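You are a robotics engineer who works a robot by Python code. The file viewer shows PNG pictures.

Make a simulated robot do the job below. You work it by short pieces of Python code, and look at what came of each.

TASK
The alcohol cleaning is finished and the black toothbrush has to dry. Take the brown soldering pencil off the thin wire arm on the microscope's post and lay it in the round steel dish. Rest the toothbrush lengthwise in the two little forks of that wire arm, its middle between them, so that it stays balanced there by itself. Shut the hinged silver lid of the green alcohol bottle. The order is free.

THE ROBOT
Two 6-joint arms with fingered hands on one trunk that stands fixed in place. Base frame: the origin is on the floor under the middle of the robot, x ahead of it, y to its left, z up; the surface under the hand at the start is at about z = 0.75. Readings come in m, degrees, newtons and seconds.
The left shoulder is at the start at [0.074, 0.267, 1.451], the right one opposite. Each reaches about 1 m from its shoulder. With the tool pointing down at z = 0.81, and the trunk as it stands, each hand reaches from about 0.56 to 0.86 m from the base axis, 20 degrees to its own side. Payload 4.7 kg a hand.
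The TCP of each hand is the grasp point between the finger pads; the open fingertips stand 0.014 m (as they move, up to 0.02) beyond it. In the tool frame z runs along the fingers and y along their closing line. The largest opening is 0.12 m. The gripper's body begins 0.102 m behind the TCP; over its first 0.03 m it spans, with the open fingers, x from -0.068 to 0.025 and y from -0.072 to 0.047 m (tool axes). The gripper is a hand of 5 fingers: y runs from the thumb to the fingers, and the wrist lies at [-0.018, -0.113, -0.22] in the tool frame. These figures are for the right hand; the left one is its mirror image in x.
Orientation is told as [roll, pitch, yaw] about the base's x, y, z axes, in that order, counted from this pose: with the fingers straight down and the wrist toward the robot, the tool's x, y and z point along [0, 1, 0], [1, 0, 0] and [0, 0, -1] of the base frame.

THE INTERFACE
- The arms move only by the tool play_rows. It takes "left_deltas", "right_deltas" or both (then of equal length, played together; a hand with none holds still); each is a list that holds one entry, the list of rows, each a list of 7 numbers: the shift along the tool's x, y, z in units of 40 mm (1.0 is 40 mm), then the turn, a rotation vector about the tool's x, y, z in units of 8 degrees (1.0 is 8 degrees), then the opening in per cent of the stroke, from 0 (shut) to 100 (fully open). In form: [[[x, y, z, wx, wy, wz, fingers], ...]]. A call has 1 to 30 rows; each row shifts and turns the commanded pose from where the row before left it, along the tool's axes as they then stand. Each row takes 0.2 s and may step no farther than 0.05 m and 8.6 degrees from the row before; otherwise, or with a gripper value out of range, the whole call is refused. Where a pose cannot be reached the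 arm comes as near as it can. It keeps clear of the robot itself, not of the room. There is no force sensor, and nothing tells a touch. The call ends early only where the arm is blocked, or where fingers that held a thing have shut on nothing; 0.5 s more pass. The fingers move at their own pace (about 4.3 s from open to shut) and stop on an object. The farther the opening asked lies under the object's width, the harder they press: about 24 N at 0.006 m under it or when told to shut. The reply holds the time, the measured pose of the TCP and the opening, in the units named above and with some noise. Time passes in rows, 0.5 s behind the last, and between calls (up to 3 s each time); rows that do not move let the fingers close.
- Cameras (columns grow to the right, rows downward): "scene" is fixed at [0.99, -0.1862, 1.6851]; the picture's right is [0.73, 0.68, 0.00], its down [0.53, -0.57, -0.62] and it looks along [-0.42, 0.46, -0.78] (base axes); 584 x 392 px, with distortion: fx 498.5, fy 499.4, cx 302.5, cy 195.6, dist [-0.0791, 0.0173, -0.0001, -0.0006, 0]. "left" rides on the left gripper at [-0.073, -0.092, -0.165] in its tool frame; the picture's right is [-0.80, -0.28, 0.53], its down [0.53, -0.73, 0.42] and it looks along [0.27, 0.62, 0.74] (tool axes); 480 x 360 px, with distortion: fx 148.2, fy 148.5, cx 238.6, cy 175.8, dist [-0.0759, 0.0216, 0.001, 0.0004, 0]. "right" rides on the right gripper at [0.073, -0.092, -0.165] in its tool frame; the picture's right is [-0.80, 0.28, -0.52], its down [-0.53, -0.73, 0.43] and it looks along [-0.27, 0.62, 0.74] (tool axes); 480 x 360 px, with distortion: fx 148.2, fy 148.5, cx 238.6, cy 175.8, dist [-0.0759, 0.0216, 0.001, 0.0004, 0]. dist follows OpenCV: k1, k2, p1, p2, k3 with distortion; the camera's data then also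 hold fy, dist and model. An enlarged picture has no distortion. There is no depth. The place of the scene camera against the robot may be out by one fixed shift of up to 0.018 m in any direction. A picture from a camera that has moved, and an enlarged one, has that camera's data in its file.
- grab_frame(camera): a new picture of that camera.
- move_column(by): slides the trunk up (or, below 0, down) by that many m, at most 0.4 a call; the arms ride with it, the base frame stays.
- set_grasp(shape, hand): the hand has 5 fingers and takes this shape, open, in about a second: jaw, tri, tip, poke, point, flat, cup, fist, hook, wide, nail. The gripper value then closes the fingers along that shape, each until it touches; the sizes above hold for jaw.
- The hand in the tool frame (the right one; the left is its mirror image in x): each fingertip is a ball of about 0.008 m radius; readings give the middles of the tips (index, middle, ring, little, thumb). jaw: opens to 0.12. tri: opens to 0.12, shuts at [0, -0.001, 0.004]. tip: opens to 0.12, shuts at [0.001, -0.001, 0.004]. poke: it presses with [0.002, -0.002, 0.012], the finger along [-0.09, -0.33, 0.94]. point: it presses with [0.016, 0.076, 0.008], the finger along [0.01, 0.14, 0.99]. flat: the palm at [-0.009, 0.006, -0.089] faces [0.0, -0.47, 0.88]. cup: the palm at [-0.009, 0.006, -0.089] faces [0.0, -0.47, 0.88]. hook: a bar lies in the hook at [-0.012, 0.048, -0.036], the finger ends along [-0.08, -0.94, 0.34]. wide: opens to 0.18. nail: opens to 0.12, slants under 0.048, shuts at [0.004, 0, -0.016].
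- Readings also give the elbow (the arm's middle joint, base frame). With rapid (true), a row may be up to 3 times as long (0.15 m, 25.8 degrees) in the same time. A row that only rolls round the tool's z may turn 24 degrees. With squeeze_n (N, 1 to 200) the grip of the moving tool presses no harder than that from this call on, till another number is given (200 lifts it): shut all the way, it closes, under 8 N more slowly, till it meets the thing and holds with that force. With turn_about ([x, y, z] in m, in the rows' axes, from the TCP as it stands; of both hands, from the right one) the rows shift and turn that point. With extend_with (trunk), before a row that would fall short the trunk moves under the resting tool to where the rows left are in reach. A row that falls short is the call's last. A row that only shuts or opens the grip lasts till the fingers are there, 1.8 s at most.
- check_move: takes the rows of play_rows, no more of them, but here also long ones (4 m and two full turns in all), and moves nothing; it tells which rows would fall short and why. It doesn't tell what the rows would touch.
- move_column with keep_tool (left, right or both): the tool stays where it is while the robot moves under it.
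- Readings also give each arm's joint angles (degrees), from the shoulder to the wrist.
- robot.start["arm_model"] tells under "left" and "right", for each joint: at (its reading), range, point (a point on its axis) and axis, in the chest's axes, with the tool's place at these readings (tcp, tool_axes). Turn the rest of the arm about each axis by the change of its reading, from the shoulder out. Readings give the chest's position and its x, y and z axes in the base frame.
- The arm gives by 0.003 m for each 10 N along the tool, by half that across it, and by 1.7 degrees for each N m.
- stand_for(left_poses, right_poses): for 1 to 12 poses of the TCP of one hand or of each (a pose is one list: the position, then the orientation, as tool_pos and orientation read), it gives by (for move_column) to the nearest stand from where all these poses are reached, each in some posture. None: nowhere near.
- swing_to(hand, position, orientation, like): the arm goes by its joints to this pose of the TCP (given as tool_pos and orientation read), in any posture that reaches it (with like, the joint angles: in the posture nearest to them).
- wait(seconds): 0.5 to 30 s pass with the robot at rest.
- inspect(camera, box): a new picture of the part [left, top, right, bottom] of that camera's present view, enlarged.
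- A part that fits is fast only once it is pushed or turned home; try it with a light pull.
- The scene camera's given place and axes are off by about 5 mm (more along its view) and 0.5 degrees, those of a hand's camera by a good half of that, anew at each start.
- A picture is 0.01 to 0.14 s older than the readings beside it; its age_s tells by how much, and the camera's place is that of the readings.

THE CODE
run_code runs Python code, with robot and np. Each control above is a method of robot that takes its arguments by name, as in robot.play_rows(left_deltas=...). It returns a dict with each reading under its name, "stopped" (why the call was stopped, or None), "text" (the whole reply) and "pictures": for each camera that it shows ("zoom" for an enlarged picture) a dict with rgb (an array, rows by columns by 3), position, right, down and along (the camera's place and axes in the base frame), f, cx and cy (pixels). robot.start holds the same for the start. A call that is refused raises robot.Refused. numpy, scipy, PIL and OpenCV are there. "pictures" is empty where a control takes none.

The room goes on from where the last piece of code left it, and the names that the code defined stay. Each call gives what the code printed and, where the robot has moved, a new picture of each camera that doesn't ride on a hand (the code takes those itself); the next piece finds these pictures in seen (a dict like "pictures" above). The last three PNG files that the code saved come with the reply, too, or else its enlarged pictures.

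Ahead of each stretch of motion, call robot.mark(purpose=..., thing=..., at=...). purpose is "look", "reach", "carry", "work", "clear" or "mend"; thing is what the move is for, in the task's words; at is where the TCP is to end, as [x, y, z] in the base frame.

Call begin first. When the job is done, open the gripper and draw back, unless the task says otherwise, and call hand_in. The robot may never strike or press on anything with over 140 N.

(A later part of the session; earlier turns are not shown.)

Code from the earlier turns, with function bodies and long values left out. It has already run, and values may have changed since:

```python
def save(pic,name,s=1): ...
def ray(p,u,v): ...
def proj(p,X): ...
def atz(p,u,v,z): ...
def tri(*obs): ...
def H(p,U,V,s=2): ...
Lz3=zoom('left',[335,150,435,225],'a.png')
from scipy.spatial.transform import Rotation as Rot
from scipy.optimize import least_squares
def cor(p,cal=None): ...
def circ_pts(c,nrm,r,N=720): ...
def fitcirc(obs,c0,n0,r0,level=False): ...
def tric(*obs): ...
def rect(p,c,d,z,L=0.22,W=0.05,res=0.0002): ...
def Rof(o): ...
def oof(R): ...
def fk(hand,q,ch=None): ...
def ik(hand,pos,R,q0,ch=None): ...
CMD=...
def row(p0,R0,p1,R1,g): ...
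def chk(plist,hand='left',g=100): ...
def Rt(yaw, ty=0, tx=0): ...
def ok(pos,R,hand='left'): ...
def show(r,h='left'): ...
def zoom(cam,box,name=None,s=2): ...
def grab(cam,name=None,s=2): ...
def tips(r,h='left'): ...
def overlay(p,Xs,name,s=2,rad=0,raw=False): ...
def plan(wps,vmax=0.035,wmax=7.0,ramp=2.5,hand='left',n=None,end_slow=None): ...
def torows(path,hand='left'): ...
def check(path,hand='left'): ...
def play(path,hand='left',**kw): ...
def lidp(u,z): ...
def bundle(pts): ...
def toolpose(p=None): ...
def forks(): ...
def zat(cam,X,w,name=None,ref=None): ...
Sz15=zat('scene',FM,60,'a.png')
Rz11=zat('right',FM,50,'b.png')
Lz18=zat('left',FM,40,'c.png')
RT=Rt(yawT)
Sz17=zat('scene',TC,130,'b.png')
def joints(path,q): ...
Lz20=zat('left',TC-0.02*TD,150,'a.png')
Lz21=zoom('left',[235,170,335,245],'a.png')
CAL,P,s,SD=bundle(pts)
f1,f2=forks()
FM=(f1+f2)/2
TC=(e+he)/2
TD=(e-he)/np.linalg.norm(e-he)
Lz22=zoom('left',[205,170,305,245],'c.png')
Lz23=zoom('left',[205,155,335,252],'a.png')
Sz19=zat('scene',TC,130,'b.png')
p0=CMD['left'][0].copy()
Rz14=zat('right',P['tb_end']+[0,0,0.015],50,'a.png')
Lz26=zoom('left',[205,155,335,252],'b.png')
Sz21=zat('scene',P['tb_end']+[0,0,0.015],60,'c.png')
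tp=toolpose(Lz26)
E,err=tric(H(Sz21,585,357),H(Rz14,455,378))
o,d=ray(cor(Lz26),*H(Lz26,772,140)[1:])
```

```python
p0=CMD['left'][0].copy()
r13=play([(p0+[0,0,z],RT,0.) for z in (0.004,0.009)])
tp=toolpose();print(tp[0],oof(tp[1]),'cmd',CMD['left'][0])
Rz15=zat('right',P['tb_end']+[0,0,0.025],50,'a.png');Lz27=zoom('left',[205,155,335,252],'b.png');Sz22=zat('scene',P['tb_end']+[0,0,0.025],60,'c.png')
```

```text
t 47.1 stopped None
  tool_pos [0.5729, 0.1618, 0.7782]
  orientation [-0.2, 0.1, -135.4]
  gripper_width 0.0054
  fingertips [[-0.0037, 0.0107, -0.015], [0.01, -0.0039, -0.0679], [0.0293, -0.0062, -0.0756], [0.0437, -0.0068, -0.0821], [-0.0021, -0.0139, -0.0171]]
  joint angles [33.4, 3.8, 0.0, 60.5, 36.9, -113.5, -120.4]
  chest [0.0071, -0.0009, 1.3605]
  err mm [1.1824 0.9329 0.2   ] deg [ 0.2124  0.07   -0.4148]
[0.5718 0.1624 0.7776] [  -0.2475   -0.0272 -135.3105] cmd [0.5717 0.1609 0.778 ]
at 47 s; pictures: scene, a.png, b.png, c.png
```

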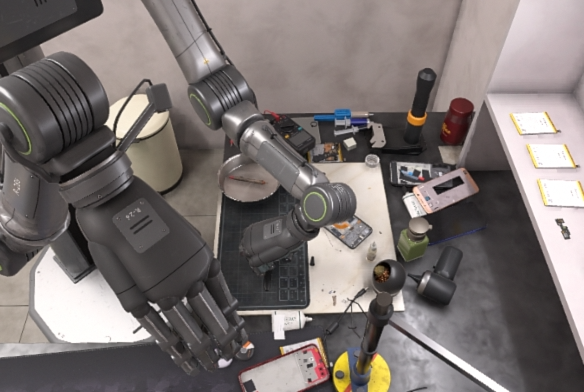

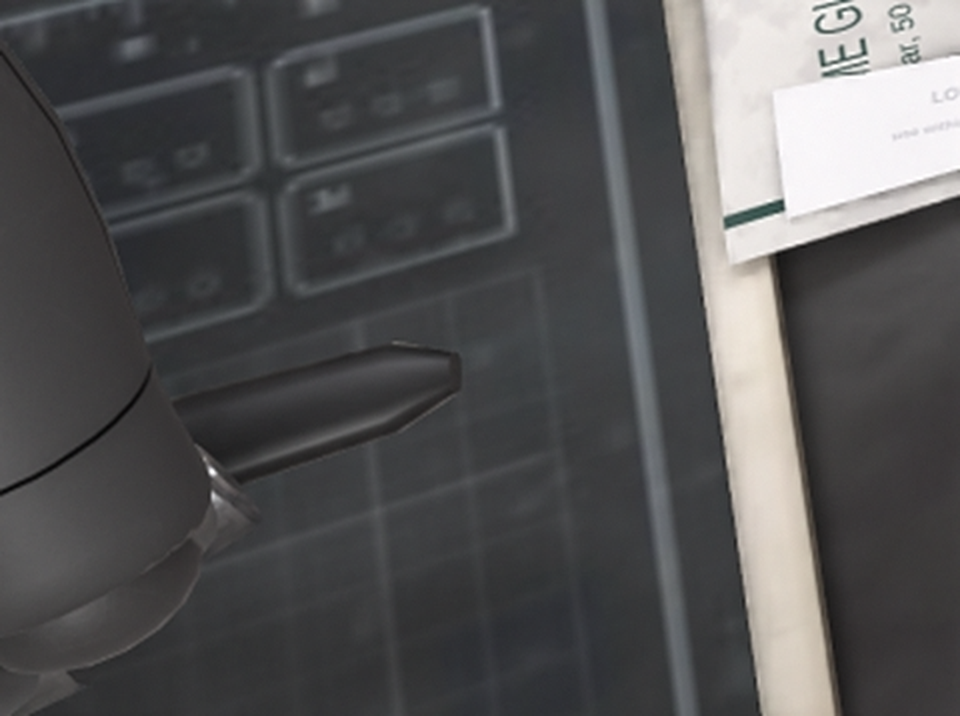

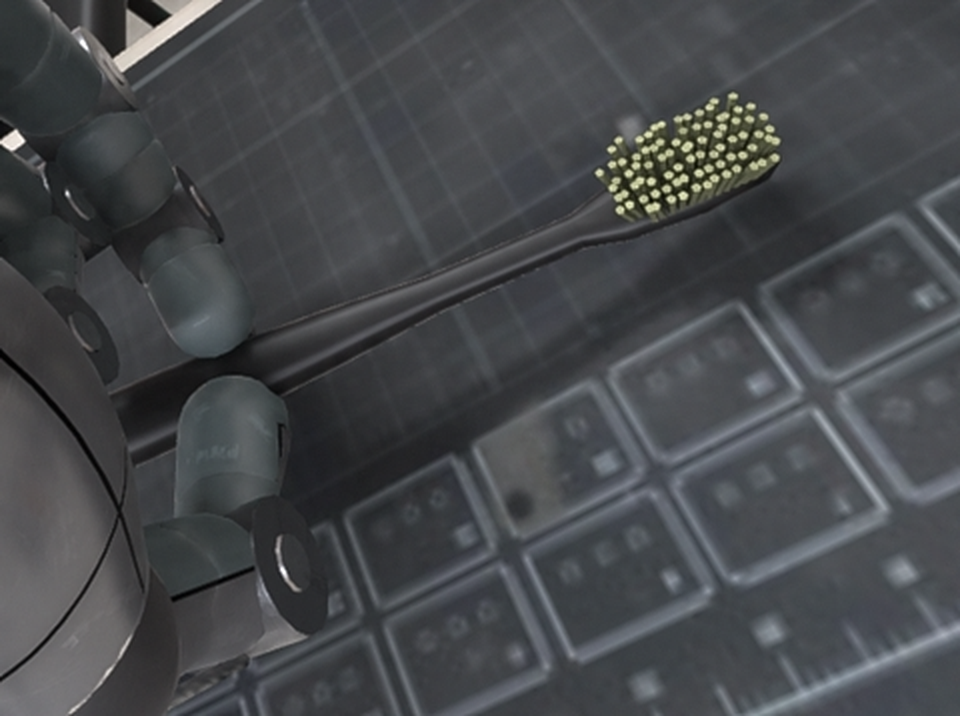

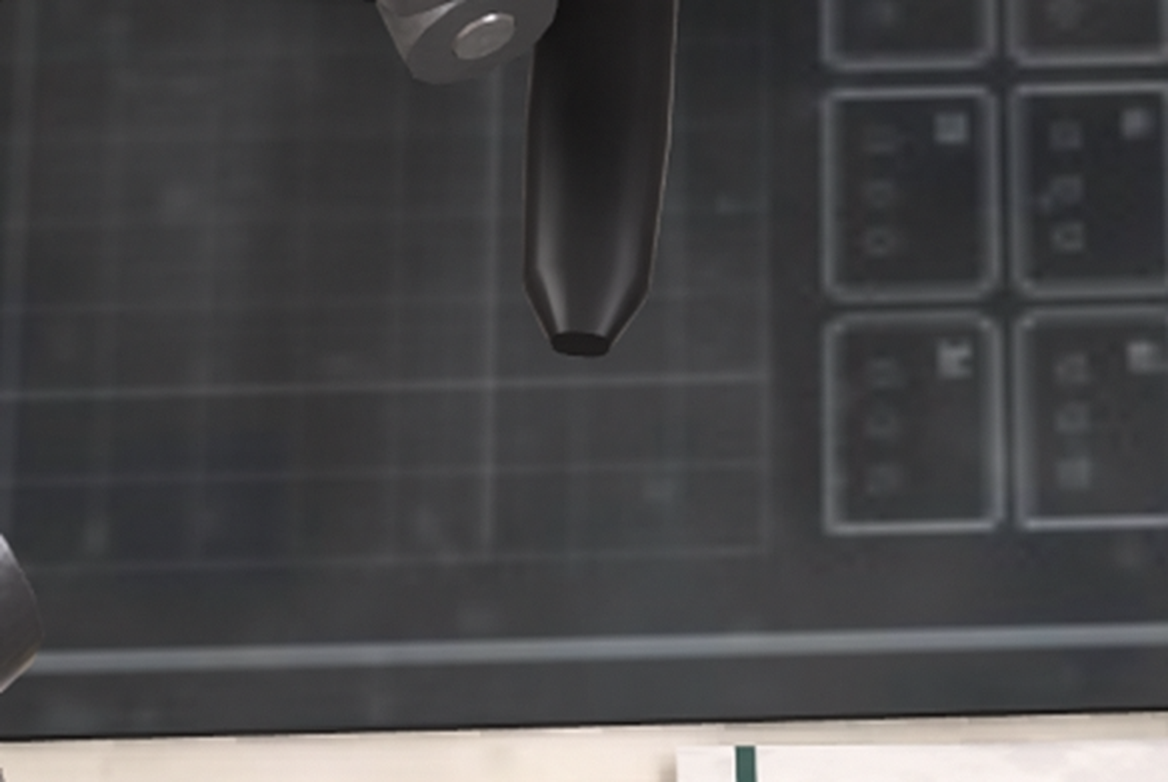

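```python
E,err=tric(H(Sz22,580,344),H(Rz15,454,371));print(E,err,tp[1].T@(E-tp[0]))
r14=robot.wait(seconds=2);show(r14)
tp=toolpose();print(tp[0],oof(tp[1]),'cmd',CMD['left'][0])
Rz16=zat('right',P['tb_end']+[0,0,0.025],50,'a.png');Lz28=zoom('left',[205,155,335,252],'b.png');Sz23=zat('scene',P['tb_end']+[0,0,0.025],60,'c.png')
```

```text
[0.6261 0.1065 0.7954] [0.0004, 0.0004] [ 0.0779  0.0007 -0.0181]
t 49.1 stopped None
  tool_pos [0.5729, 0.1619, 0.778]
  orientation [-0.2, 0.1, -135.4]
  gripper_width 0.0053
  fingertips [[-0.0037, 0.0107, -0.015], [0.01, -0.0039, -0.0679], [0.0293, -0.0062, -0.0756], [0.0437, -0.0068, -0.0821], [-0.0041, -0.0152, -0.0164]]
  joint angles [33.4, 3.8, 0.0, 60.4, 36.9, -113.4, -120.4]
  chest [0.0071, -0.001, 1.3605]
[0.5718 0.1625 0.7774] [  -0.279    -0.035  -135.3069] cmd [0.5717 0.1609 0.778 ]
at 49 s; pictures: scene, a.png, b.png, c.png
```

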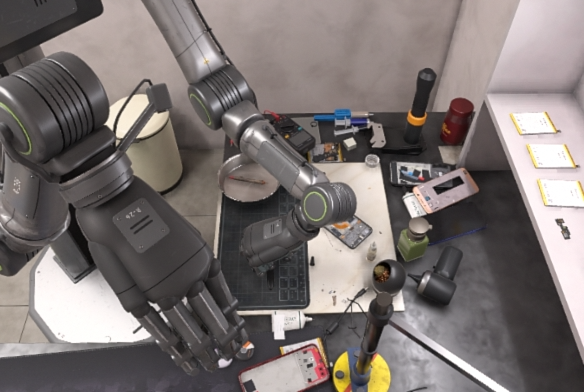

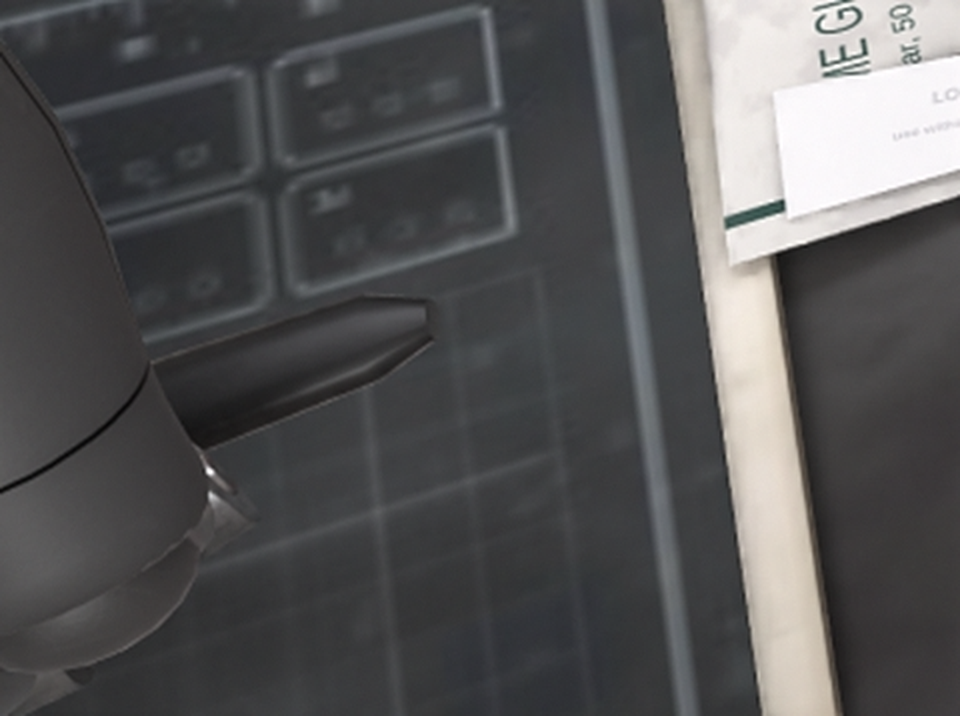

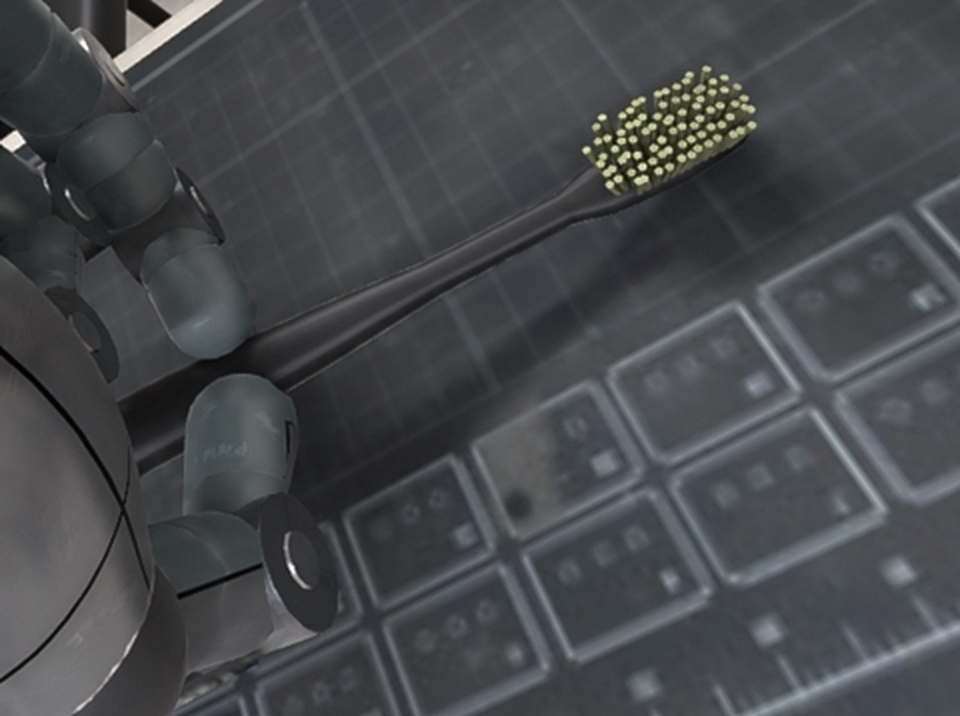

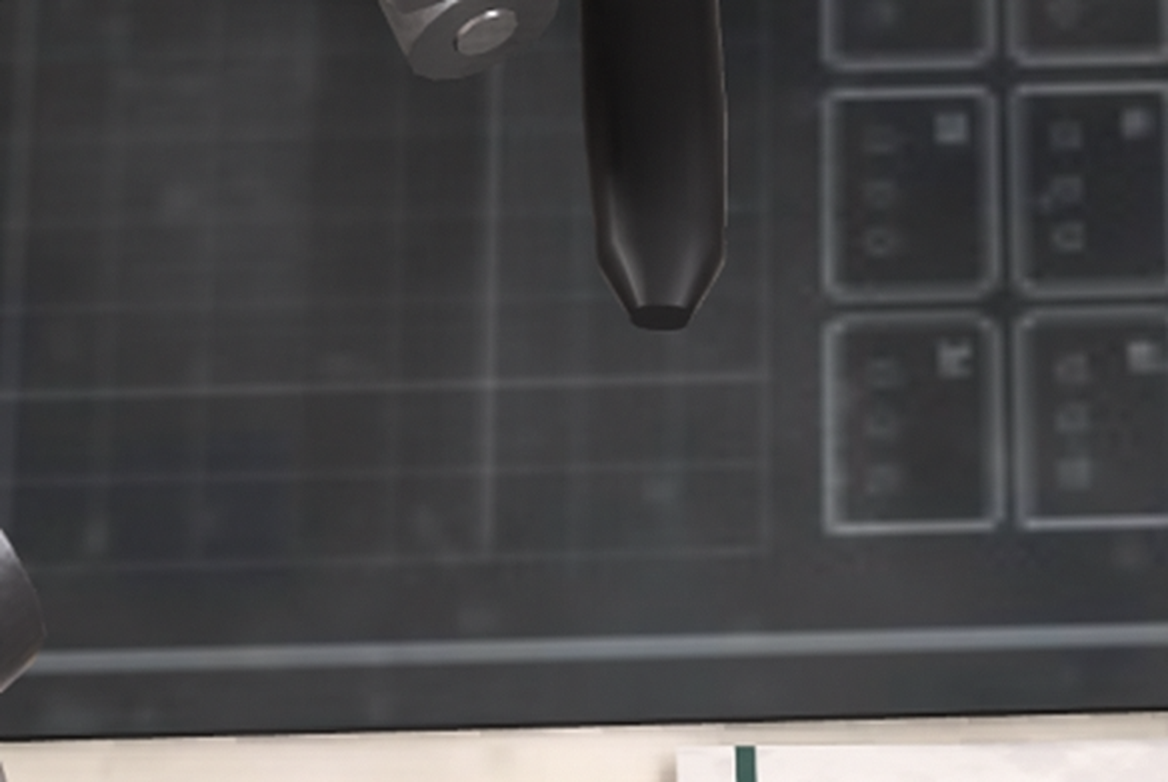

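```python
E,err=tric(H(Sz23,660,318),H(Rz16,431,319));print(E,err,tp[1].T@(E-tp[0]))
fr=[]
for i in range(3):
    r14=robot.wait(seconds=1.5);print(r14['left_gripper_width'],r14['left_fingertips'][0],r14['left_fingertips'][4])
    fr.append((zat('right',P['tb_end']+[0,0,0.025],50),zoom('left',[205,155,335,252]),zat('scene',P['tb_end']+[0,0,0.025],60)))
for k,nm in enumerate('abc'):
    ims=[(Rz16,Lz28,Sz23)[k]['rgb']]+[f[k]['rgb'] for f in fr]
    im=np.vstack([np.hstack(ims[:2]),np.hstack(ims[2:])]);save((255*(im/255.)**0.7).astype('u1'),nm+'.png')
```

```text
[0.6308 0.1132 0.7977] [0.0003, 0.0003] [ 0.0765 -0.0072 -0.0207]
0.0053 [-0.0037, 0.0107, -0.015] [-0.0041, -0.0136, -0.0159]
0.0053 [-0.0037, 0.0107, -0.015] [-0.0032, -0.0138, -0.0169]
0.0053 [-0.0037, 0.0107, -0.015] [-0.0032, -0.0138, -0.0169]
at 54 s; pictures: scene, a.png, b.png, c.png
```

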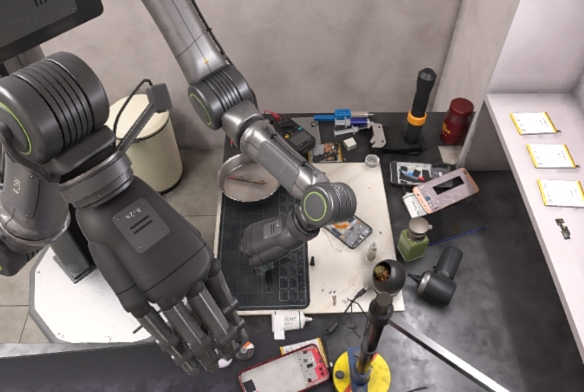

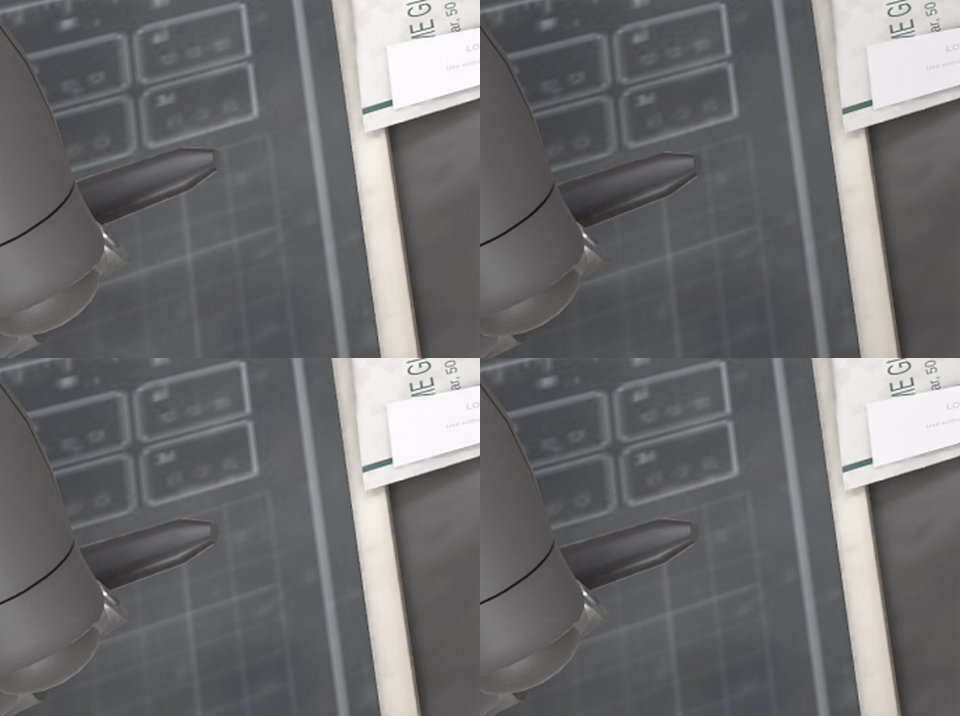

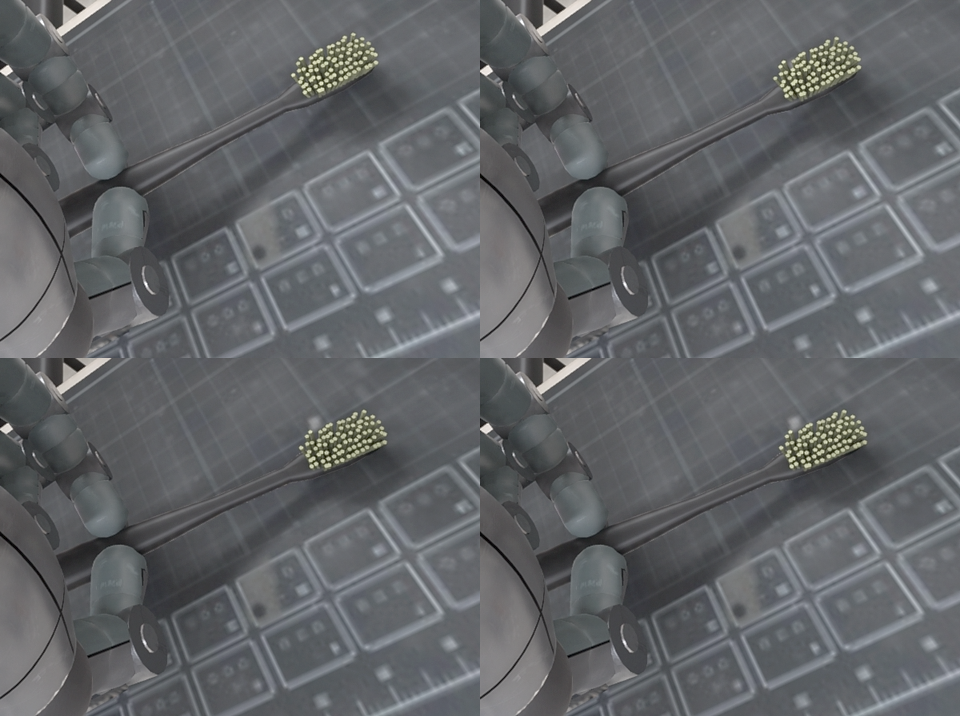

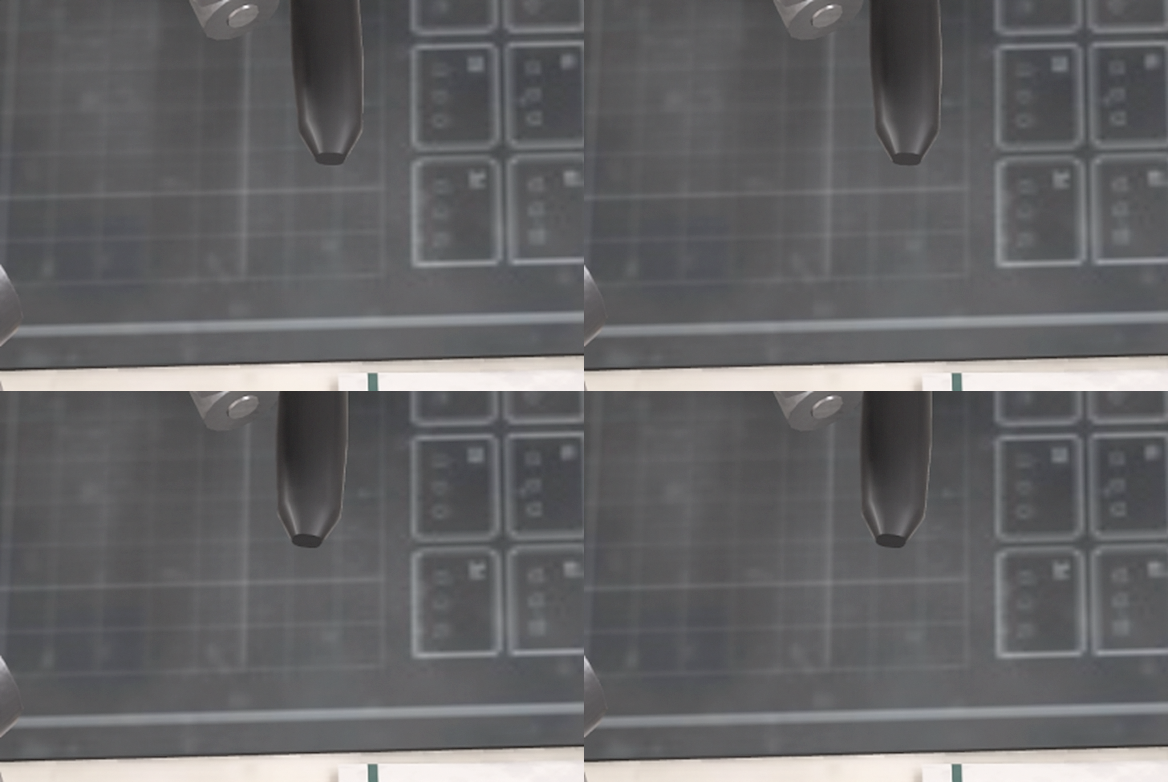

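```python
tp=toolpose(fr[2][1])
for i,(a,b) in enumerate((((322.5,158.5),(215,164)),((307,150),(213.5,174)),((307,150),(213.5,174)))):
    E,err=tric((fr[i][2],*a),(fr[i][0],*b));print(E,err,tp[1].T@(E-tp[0]))
# toothbrush model from the views in which it lay on the mat
tufts={'A':[H(Lz20,629,224),H(Lz21,481,91),H(Lz22,738,12),H(Sz17,563,131),H(Lz3,488,549)],
       'B':[H(Lz20,731,149),H(Lz3,476,612),H(Sz17,567,70)],
       'C':[H(Lz20,646,250),H(Lz21,506,131),H(Lz22,766,54),H(Sz17,606,150)]}
TR=np.array([TD,np.cross([0,0,1],TD),[0,0,1]]).T
MOD={}
for k,o in tufts.items():
    X,err=tric(*o);MOD[k]=TR.T@(X-TC);print(k,MOD[k],err)
save(fr[2][1],'a.png',2)
Lz29=zoom('left',[275,165,335,210],'b.png');Lz30=zoom('left',[215,190,265,228],'c.png')
```

```text
[0.6298 0.1122 0.7978] [0.0004, 0.0004] [ 0.0764 -0.0058 -0.0208]
[0.6276 0.1101 0.8014] [0.0003, 0.0003] [ 0.0764 -0.0027 -0.0244]
[0.6276 0.1101 0.8014] [0.0003, 0.0003] [ 0.0764 -0.0027 -0.0243]
A [-0.0637 -0.0053  0.0087] [0.002, 0.002, 0.003, 0.0045, 0.003]
B [-0.0857 -0.0059  0.0104] [0.0003, 0.0002, 0.0003]
C [-0.0618  0.0038  0.01  ] [0.0003, 0.0003, 0.0008, 0.0003]
at 54 s; pictures: a.png, b.png, c.png
```

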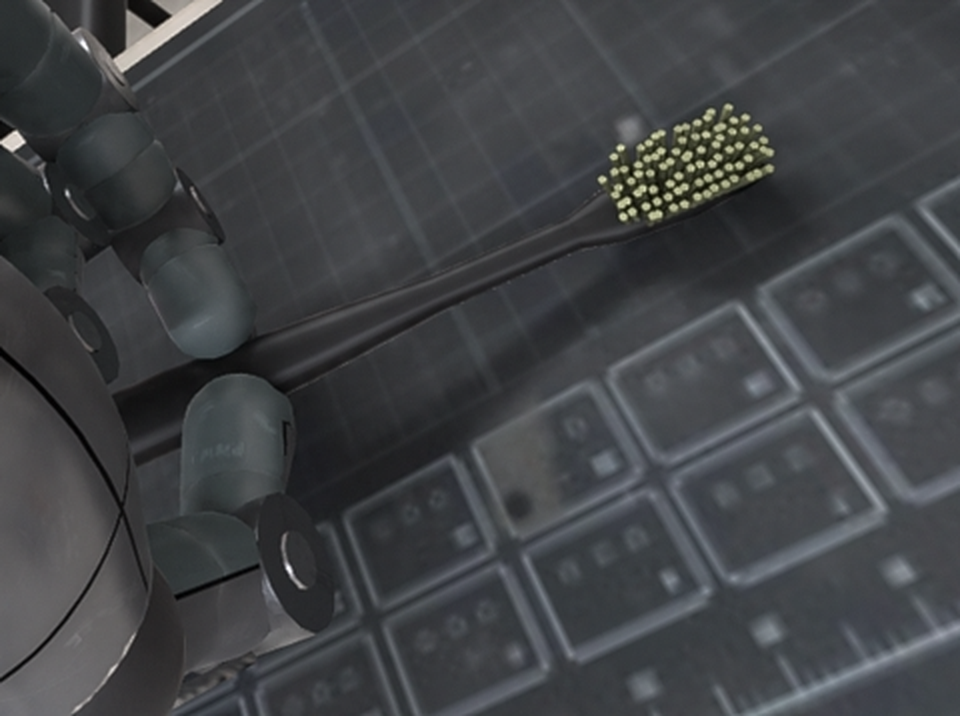

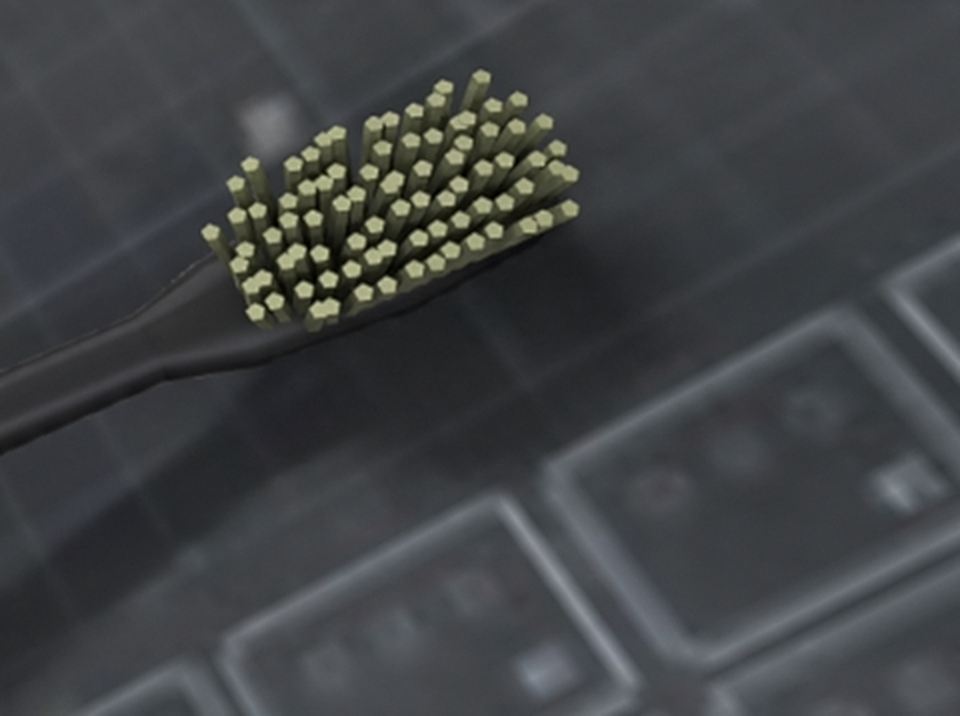

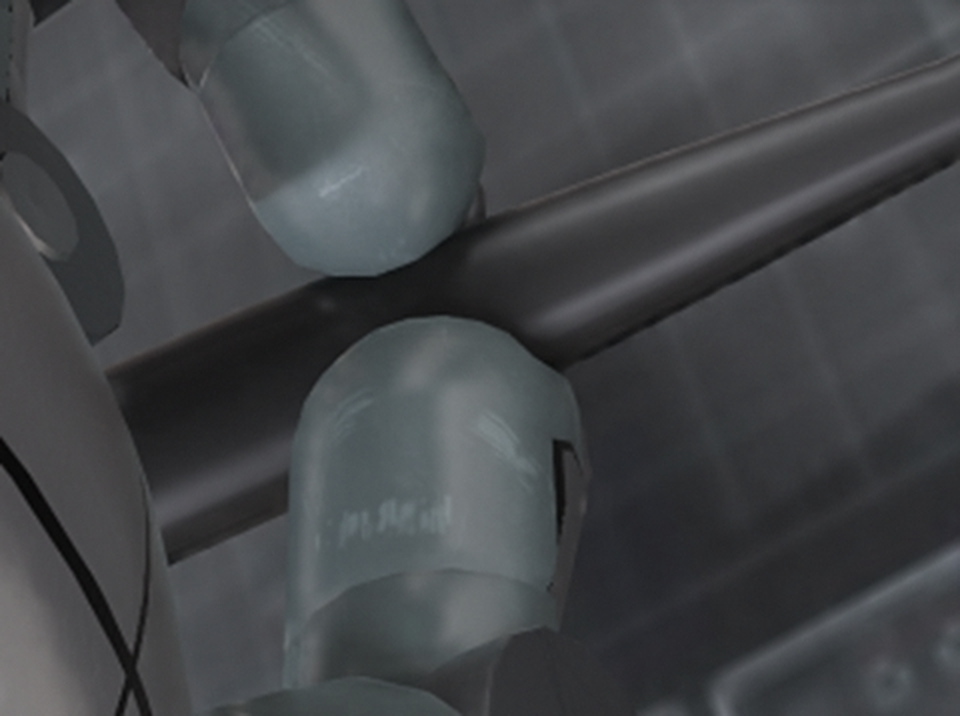

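```python
CMD['left'][0]=tp[0]
PIN=np.array([-0.0035,-0.0017,-0.0058])
pp=tp[0]+RT@PIN
Ra=Rt(-128,8,0);Rb=Rt(-108,13,0)
path=plan([(pp+[0.003,0,0.002]-Ra@PIN,Ra,0),(pp+[0.02,-0.001,0.012]-Rb@PIN,Rb,0)],vmax=0.015,wmax=5.5,ramp=2.5)
path=[(tp[0],RT,0.)]+path
print(len(path),check(path));print(joints(path,r14['left_joint angles']))
robot.mark(purpose='carry',thing='black toothbrush',at=[0.803,0.137,0.917])
r15=play(path,squeeze_n=9)
tp=toolpose();print(tp[0],oof(tp[1]),'cmd',CMD['left'][0])
Eg=tp[0]+tp[1]@[0.076,-0.003,-0.024]
Rz17=zat('right',Eg,60,'a.png');Lz31=zoom('left',[205,155,335,252],'b.png');Sz24=zat('scene',Eg,80,'c.png')
```

```text
10 every row is in reach
[[  33.    4.    0.   61.   37. -113. -120.    0.]
 [  33.    4.    0.   60.   37. -113. -119.    0.]
 [  34.    4.    0.   59.   37. -113. -117.    0.]
 [  36.    4.    0.   56.   37. -113. -113.    0.]
 [  36.    4.    0.   54.   37. -112. -109.    0.]
 [  36.    5.    0.   54.   39. -110. -105.    0.]
 [  37.    5.    0.   54.   41. -109. -100.    0.]
 [  37.    6.    0.   53.   42. -107.  -96.    0.]
 [  37.    6.    0.   53.   43. -107.  -93.    0.]
 [  37.    6.    0.   53.   44. -106.  -92.    0.]]
t 56.0 stopped None
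  tool_pos [0.5927, 0.1617, 0.7892]
  orientation [-13.1, 0.1, -108.1]
  gripper_width 0.0042
  fingertips [[-0.0037, 0.0086, -0.0149], [0.01, -0.0036, -0.0694], [0.03, -0.0052, -0.0779], [0.0442, -0.0058, -0.0838], [-0.0031, -0.014, -0.0162]]
  joint angles [37.2, 6.2, 0.0, 53.5, 43.4, -106.4, -92.3]
  chest [0.0072, -0.0009, 1.3605]
  err mm [ 0.6709 -1.2559  0.4296] deg [ 0.1261  0.0641 -0.0999]
[0.5913 0.1606 0.7897] [ -12.9831    0.0405 -108.0973] cmd [0.592  0.163  0.7888]
at 56 s; pictures: scene, a.png, b.png, c.png
```

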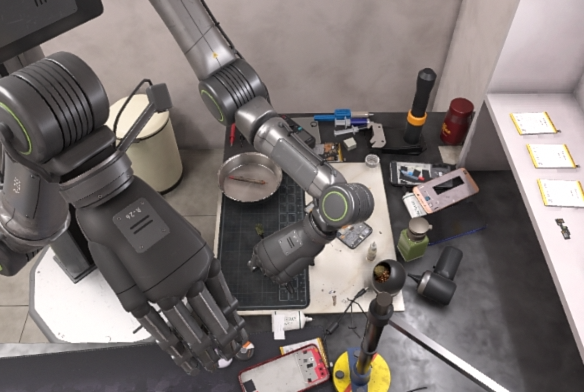

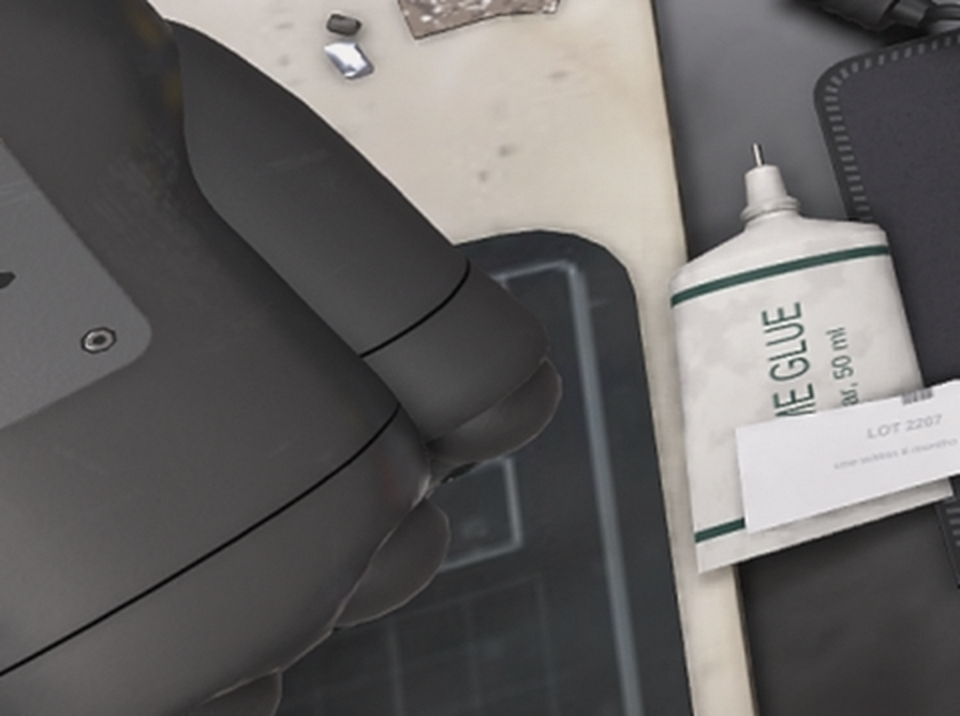

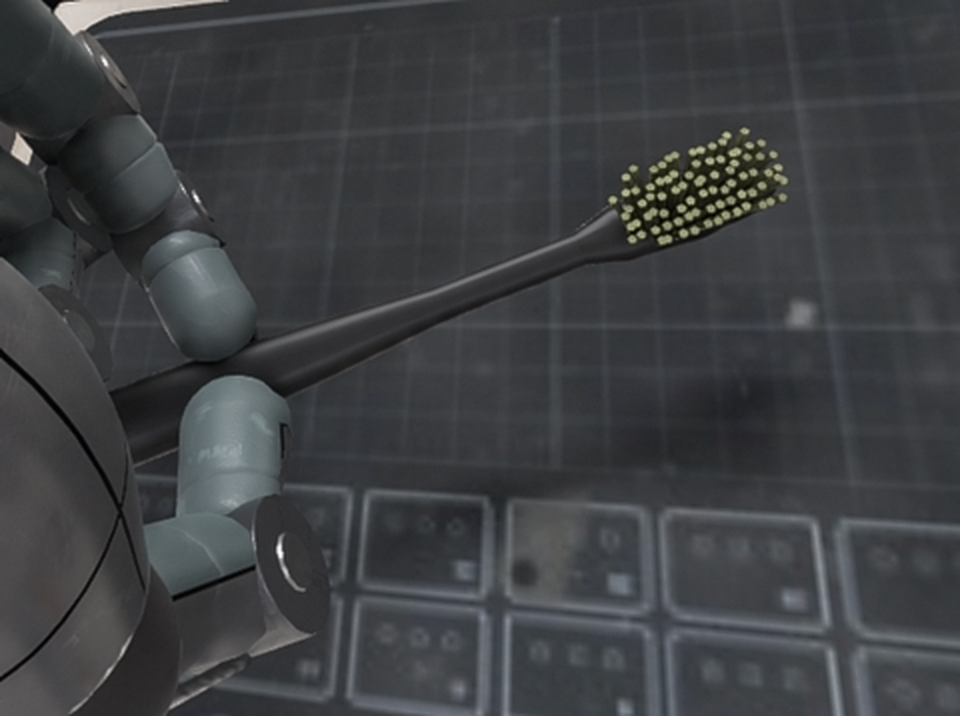

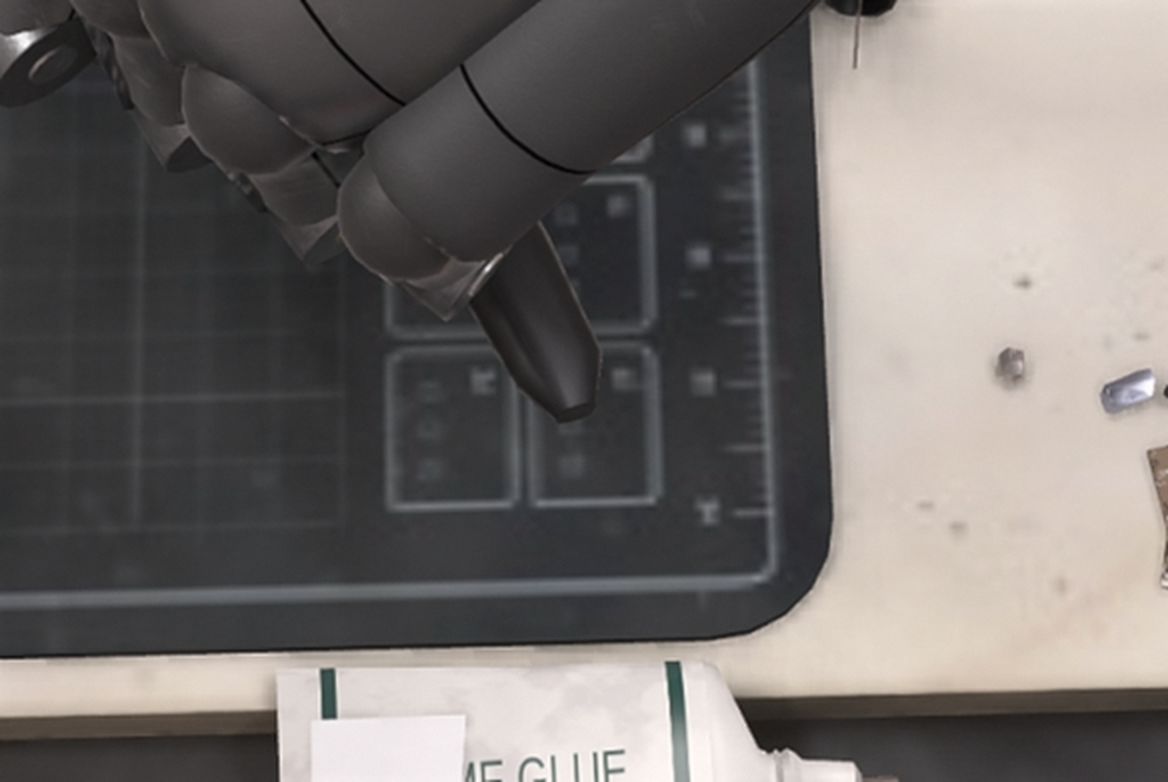

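```python
tufts.update({'A2':[H(Lz20,641,196),H(Lz21,499,48),H(Sz17,563,131),H(Lz3,488,549)],
'A':[H(Lz20,629,224),H(Lz21,481,91),H(Sz17,575,149),H(Lz3,472,530)],
'D':[H(Lz20,767,193),H(Lz21,687,46),H(Sz17,617,68),H(Lz3,415,598)]})
for k,o in tufts.items():
    X,err=tric(*o);MOD[k]=TR.T@(X-TC);print(k,MOD[k],err)
MOD['E']=np.array([0.09,0,0])
def tbpose(obs,tp,held=True,init=None):
    p0,R0=init if init is not None else (tp[0]+tp[1]@[-0.012,-0.002,-0.004],tp[1]@np.diag([1,-1,-1.]))
    ob=[(MOD[k],cor(p),u,v) for k,(p,u,v) in obs]
    def f(x):
        R=R0@Rot.from_rotvec(x[3:]).as_matrix();c=p0+x[:3]
        r=[proj(q,c+R@m)-[u,v] for m,q,u,v in ob]
        if held: r.append((tp[1].T@(c+R@[0.009,0,0]-tp[0])-PIN)/0.002)
        return np.concatenate(r)
    s=least_squares(f,np.zeros(6),x_scale=0.01);c=p0+s.x[:3];R=R0@Rot.from_rotvec(s.x[3:]).as_matrix()
    print('rms',round(s.fun.std(),2),'centre',c,'base ypr',Rot.from_matrix(R).as_euler('ZYX',degrees=True),'| tool: pinch pt',tp[1].T@(c+R@[0.009,0,0]-tp[0]),'ypr',Rot.from_matrix(np.diag([1,-1,-1.])@tp[1].T@R).as_euler('ZYX',degrees=True))
    return c,R
def TF(p,*a): return [(k,H(p,*b)) for k,b in zip(('A','A2','B','C','D'),a) if b is not None]
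tbpose(TF(Lz23,(571,130),(588,97),(705,35),(592,164),(750,92))+[('E',H(Sz19,580,740))],toolpose(Lz23))
tbpose(TF(Lz26,(595,165),(613,133),(728,86),(616,203),(772,146))+[('E',H(Sz21,585,357)),('E',H(Rz14,455,378))],toolpose(Lz26))
tbpose(TF(Lz27,(600,173),(618,142),(733,96),(620,211),(776,157))+[('E',H(Sz22,580,344)),('E',H(Rz15,454,371))],toolpose(Lz27))
tbpose(TF(Lz28,(586,150),(603,118),(706,70),(609,185),(752,126))+[('E',H(Sz23,660,318)),('E',H(Rz16,431,319))],toolpose(Lz28))
tbpose(TF(Lz29,(210,233),(250,164),(481,76),(256,313),(570,210))+[('E',(fr[2][2],307,150)),('E',(fr[2][0],213.5,174))],toolpose(Lz29))
cT,RTb=tbpose(TF(Lz31,(613,201),(633,169),(744,132),(632,239),(782,198))+[('E',H(Sz24,575,413))],toolpose(Lz31))
```

```text
A [-0.0621 -0.0034  0.0101] [0.0002, 0.0003, 0.0006, 0.0003]
B [-0.0857 -0.0059  0.0104] [0.0003, 0.0002, 0.0003]
C [-0.0618  0.0038  0.01  ] [0.0003, 0.0003, 0.0008, 0.0003]
A2 [-0.067  -0.0067  0.0112] [0.0001, 0.0002, 0.0002, 0.0002]
D [-0.0856  0.0065  0.0109] [0.0001, 0.0002, 0.0003, 0.0001]
rms 0.41 centre [0.5657 0.17   0.7603] base ypr [-46.7308  -0.4598   1.3707] | tool: pinch pt [-0.0031 -0.0016 -0.0064] ypr [-1.5652 -0.6312  1.3866]
rms 0.59 centre [0.5656 0.1715 0.772 ] base ypr [-47.2324  -8.0931  -5.3905] | tool: pinch pt [-0.0026 -0.0011 -0.005 ] ypr [-2.0289 -8.3845 -5.5254]
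rms 0.58 centre [0.566  0.1723 0.7816] base ypr [-47.6774  -8.4635  -4.9878] | tool: pinch pt [-0.0023 -0.0025 -0.0053] ypr [-2.3724 -8.7097 -4.95  ]
rms 0.49 centre [0.5648 0.172  0.7807] base ypr [-41.7576 -10.8211 -10.3395] | tool: pinch pt [-0.0029 -0.0022 -0.0049] ypr [  3.546  -11.1017 -10.3215]
rms 0.62 centre [0.5655 0.1719 0.7804] base ypr [-44.9288 -13.3637 -14.3629] | tool: pinch pt [-0.0024 -0.0021 -0.0051] ypr [  0.3707 -13.6438 -14.3306]
rms 0.42 centre [0.5829 0.1663 0.7947] base ypr [-20.0215  -1.2875 -16.6139] | tool: pinch pt [-0.002  -0.0025 -0.0049] ypr [ -1.984  -14.2644 -16.2086]
at 56 s; pictures: none, as the robot has not moved
```

```python
r16=robot.wait(seconds=2);show(r16)
Lz32=zoom('left',[205,155,335,252],'b.png');Sz25=zat('scene',Eg,80,'c.png')
```

```text
t 58.0 stopped None
  tool_pos [0.5929, 0.1617, 0.7892]
  orientation [-13.1, 0.0, -108.1]
  gripper_width 0.0042
  fingertips [[-0.0037, 0.0086, -0.0149], [0.01, -0.0036, -0.0694], [0.03, -0.0052, -0.0779], [0.0442, -0.0058, -0.0838], [-0.0031, -0.014, -0.0162]]
  joint angles [37.2, 6.2, 0.0, 53.5, 43.5, -106.3, -92.3]
  chest [0.0073, -0.0009, 1.3605]
at 58 s; pictures: scene, b.png, c.png
```

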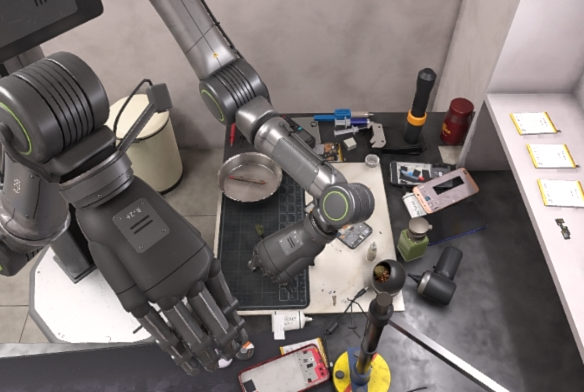

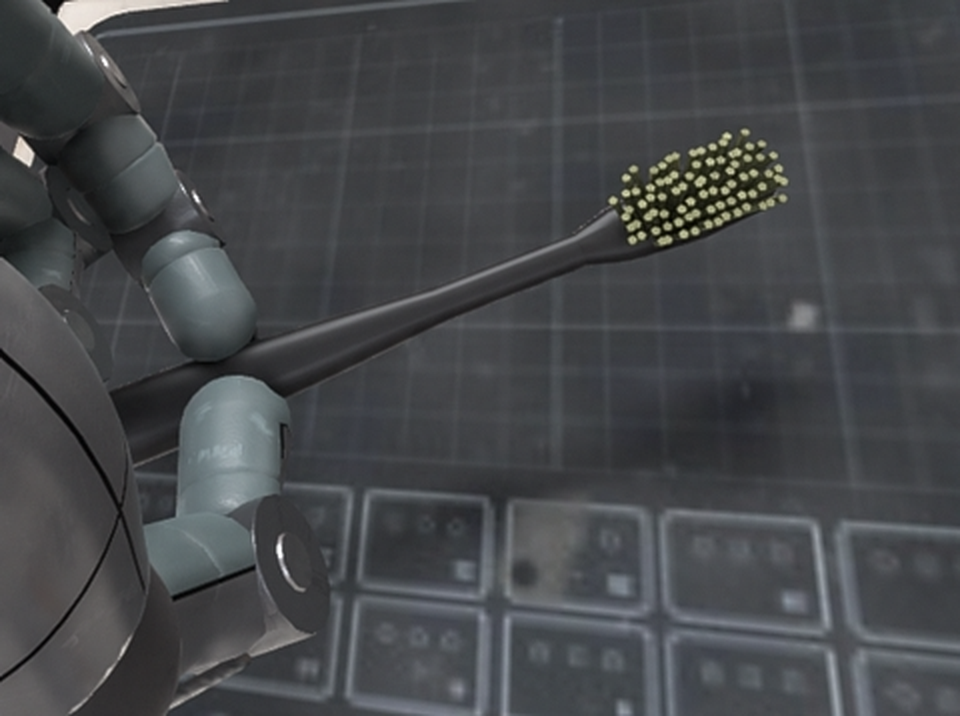

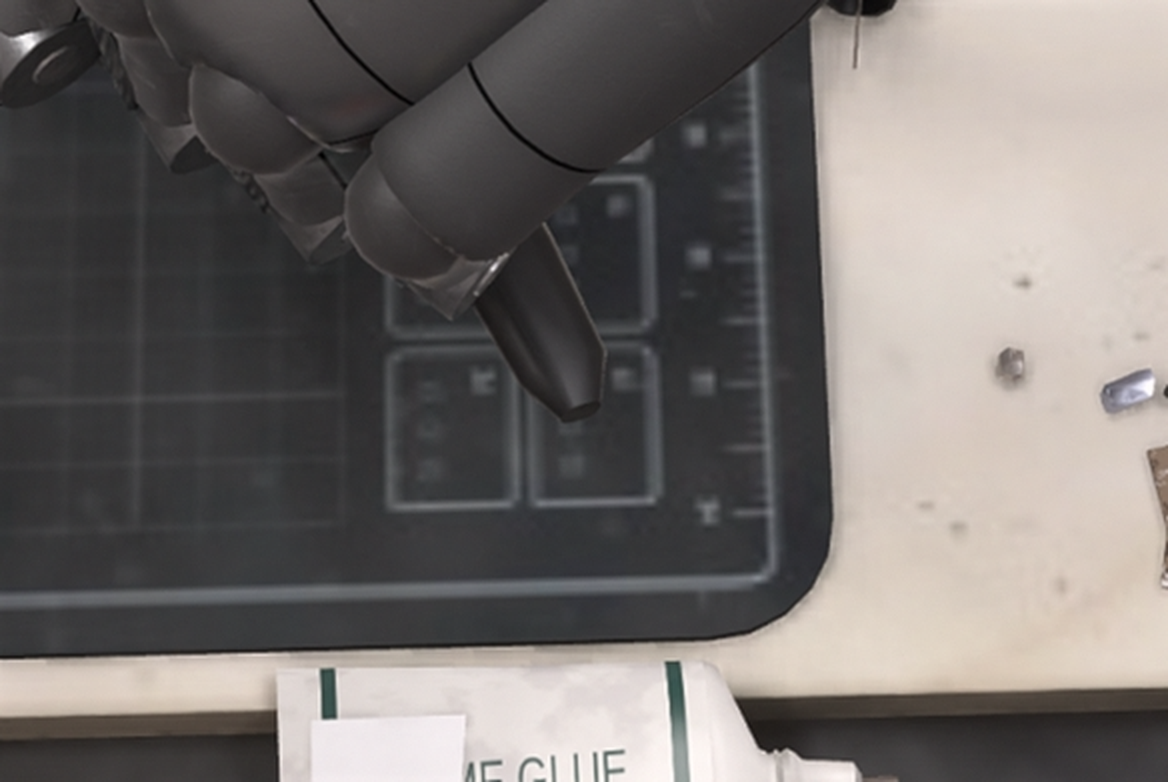

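```python
for n,a,b,c in (('f1n',(491,119),(315,435),(478,427)),('f1f',(654,125),(306,347),(416,503)),('f2n',(510,668),(729,413),(561,260)),('f2f',(674,674),(720,334),(504,331))):
    X,err=tric(H(Sz15,*a),H(Rz11,*b),H(Lz18,*c));print(n,X,err,P[n])
for a,c in (((516,155),(531,472)),((617,157),(490,519)),((533,702),(610,304)),((640,704),(572,348))): print(tric(H(Sz15,*a),H(Lz18,*c)))
tp=toolpose(Lz32)
cT,RTb=tbpose(TF(Lz32,(613,201),(633,169),(744,132),(632,239),(782,198))+[('E',H(Sz25,581,411))],tp)
HP,HR=tp[1].T@(cT-tp[0]),tp[1].T@RTb
def hand_for(c,ypr):
    R=Rot.from_euler('ZYX',ypr,degrees=True).as_matrix()@HR.T;return np.array(c)-R@HP,R
D=(f2-f1);D[2]=0;D/=np.linalg.norm(D);Nn=np.array([-D[1],D[0],0])
YF=np.degrees(np.arctan2(-D[1],-D[0]));CF=FM+0.002*D;CF[2]=0.9232
print(YF,CF,hand_for(CF,[YF,-5,-2])[0],oof(hand_for(CF,[YF,-5,-2])[1]))
CMD['left'][0]=tp[0]
path=plan([(*hand_for([0.635,0.168,0.85],[25,-2,-14]),0),(*hand_for([0.715,0.152,0.925],[80,-3,-9]),0),(*hand_for(CF-0.016*Nn-0.012*D+[0,0,0.034],[YF-9,-5,-4]),0),(*hand_for(CF+[0,0,0.02],[YF,-5,-3]),0,3)],vmax=0.025,wmax=6.6,ramp=3)
print(len(path),check(path));print(joints(path,r16['left_joint angles']))
```

```text
f1n [0.7856 0.1448 0.9236] [0.001, 0.0011, 0.0001] [0.7857 0.1459 0.9238]
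f1f [0.7962 0.154  0.9237] [0.0009, 0.001, 0.0001] [0.796  0.1549 0.9238]
f2n [0.8185 0.1076 0.9235] [0.0009, 0.0009, 0.0] [0.8188 0.1087 0.9233]
f2f [0.829  0.1166 0.9237] [0.0008, 0.001, 0.0002] [0.829  0.1176 0.9235]
(array([0.7874, 0.1469, 0.9172]), [0.0006, 0.0006])
(array([0.794 , 0.1527, 0.9174]), [0.0005, 0.0005])
(array([0.8203, 0.1096, 0.917 ]), [0.0005, 0.0005])
(array([0.827 , 0.1155, 0.9173]), [0.0006, 0.0006])
rms 0.46 centre [0.5832 0.1666 0.7948] base ypr [-19.7234  -1.3828 -17.0308] | tool: pinch pt [-0.002  -0.0029 -0.0051] ypr [ -1.7364 -14.3431 -16.6089]
131.59917959179953 [0.8087 0.1303 0.9232] [0.8029 0.1388 0.9181] [-8.7274 14.8224 44.6738]
28 every row is in reach
[[  37.    6.    0.   54.   44. -106.  -91.    0.]
 [  36.    7.    0.   55.   45. -105.  -88.    0.]
 [  36.    8.    0.   58.   46. -103.  -83.    0.]
 [  35.    8.    0.   61.   47. -101.  -76.    0.]
 [  34.    9.    0.   64.   48.  -99.  -70.    0.]
 [  33.   10.    0.   67.   48.  -97.  -63.    0.]
 [  32.   10.    0.   70.   48.  -95.  -57.    0.]
 [  31.   10.    0.   73.   46.  -92.  -50.    0.]
 [  31.   10.    0.   75.   45.  -91.  -43.    0.]
 [  31.   10.    0.   77.   42.  -89.  -37.    0.]
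 [  31.   10.    0.   79.   40.  -88.  -30.    0.]
 [  31.   10.    0.   81.   36.  -88.  -23.    0.]
 [  31.    9.    0.   83.   33.  -87.  -16.    0.]
 [  32.    8.    0.   84.   29.  -87.   -9.    0.]
 [  32.    8.    0.   85.   24.  -87.   -3.    0.]
 [  33.    7.    0.   86.   20.  -88.    3.    0.]
 [  34.    6.    0.   86.   15.  -88.   10.    0.]
 [  35.    5.    0.   85.   11.  -89.   16.    0.]
 [  37.    3.    0.   84.    7.  -90.   22.    0.]
 [  39.    2.    0.   82.    3.  -91.   28.    0.]
 [  41.    1.    0.   79.   -1.  -91.   35.    0.]
 [  43.    0.    0.   77.   -4.  -92.   41.    0.]
 [  45.   -0.    0.   73.   -7.  -93.   47.    0.]
 [  46.   -0.    0.   71.   -9.  -93.   52.    0.]
 [  47.   -0.    0.   68.  -10.  -93.   55.    0.]
 [  48.   -0.    0.   66.  -10.  -92.   58.    0.]
 [  48.   -0.    0.   64.  -11.  -91.   60.    0.]
 [  49.   -0.    0.   64.  -11.  -91.   60.    0.]]
at 58 s; pictures: scene
```

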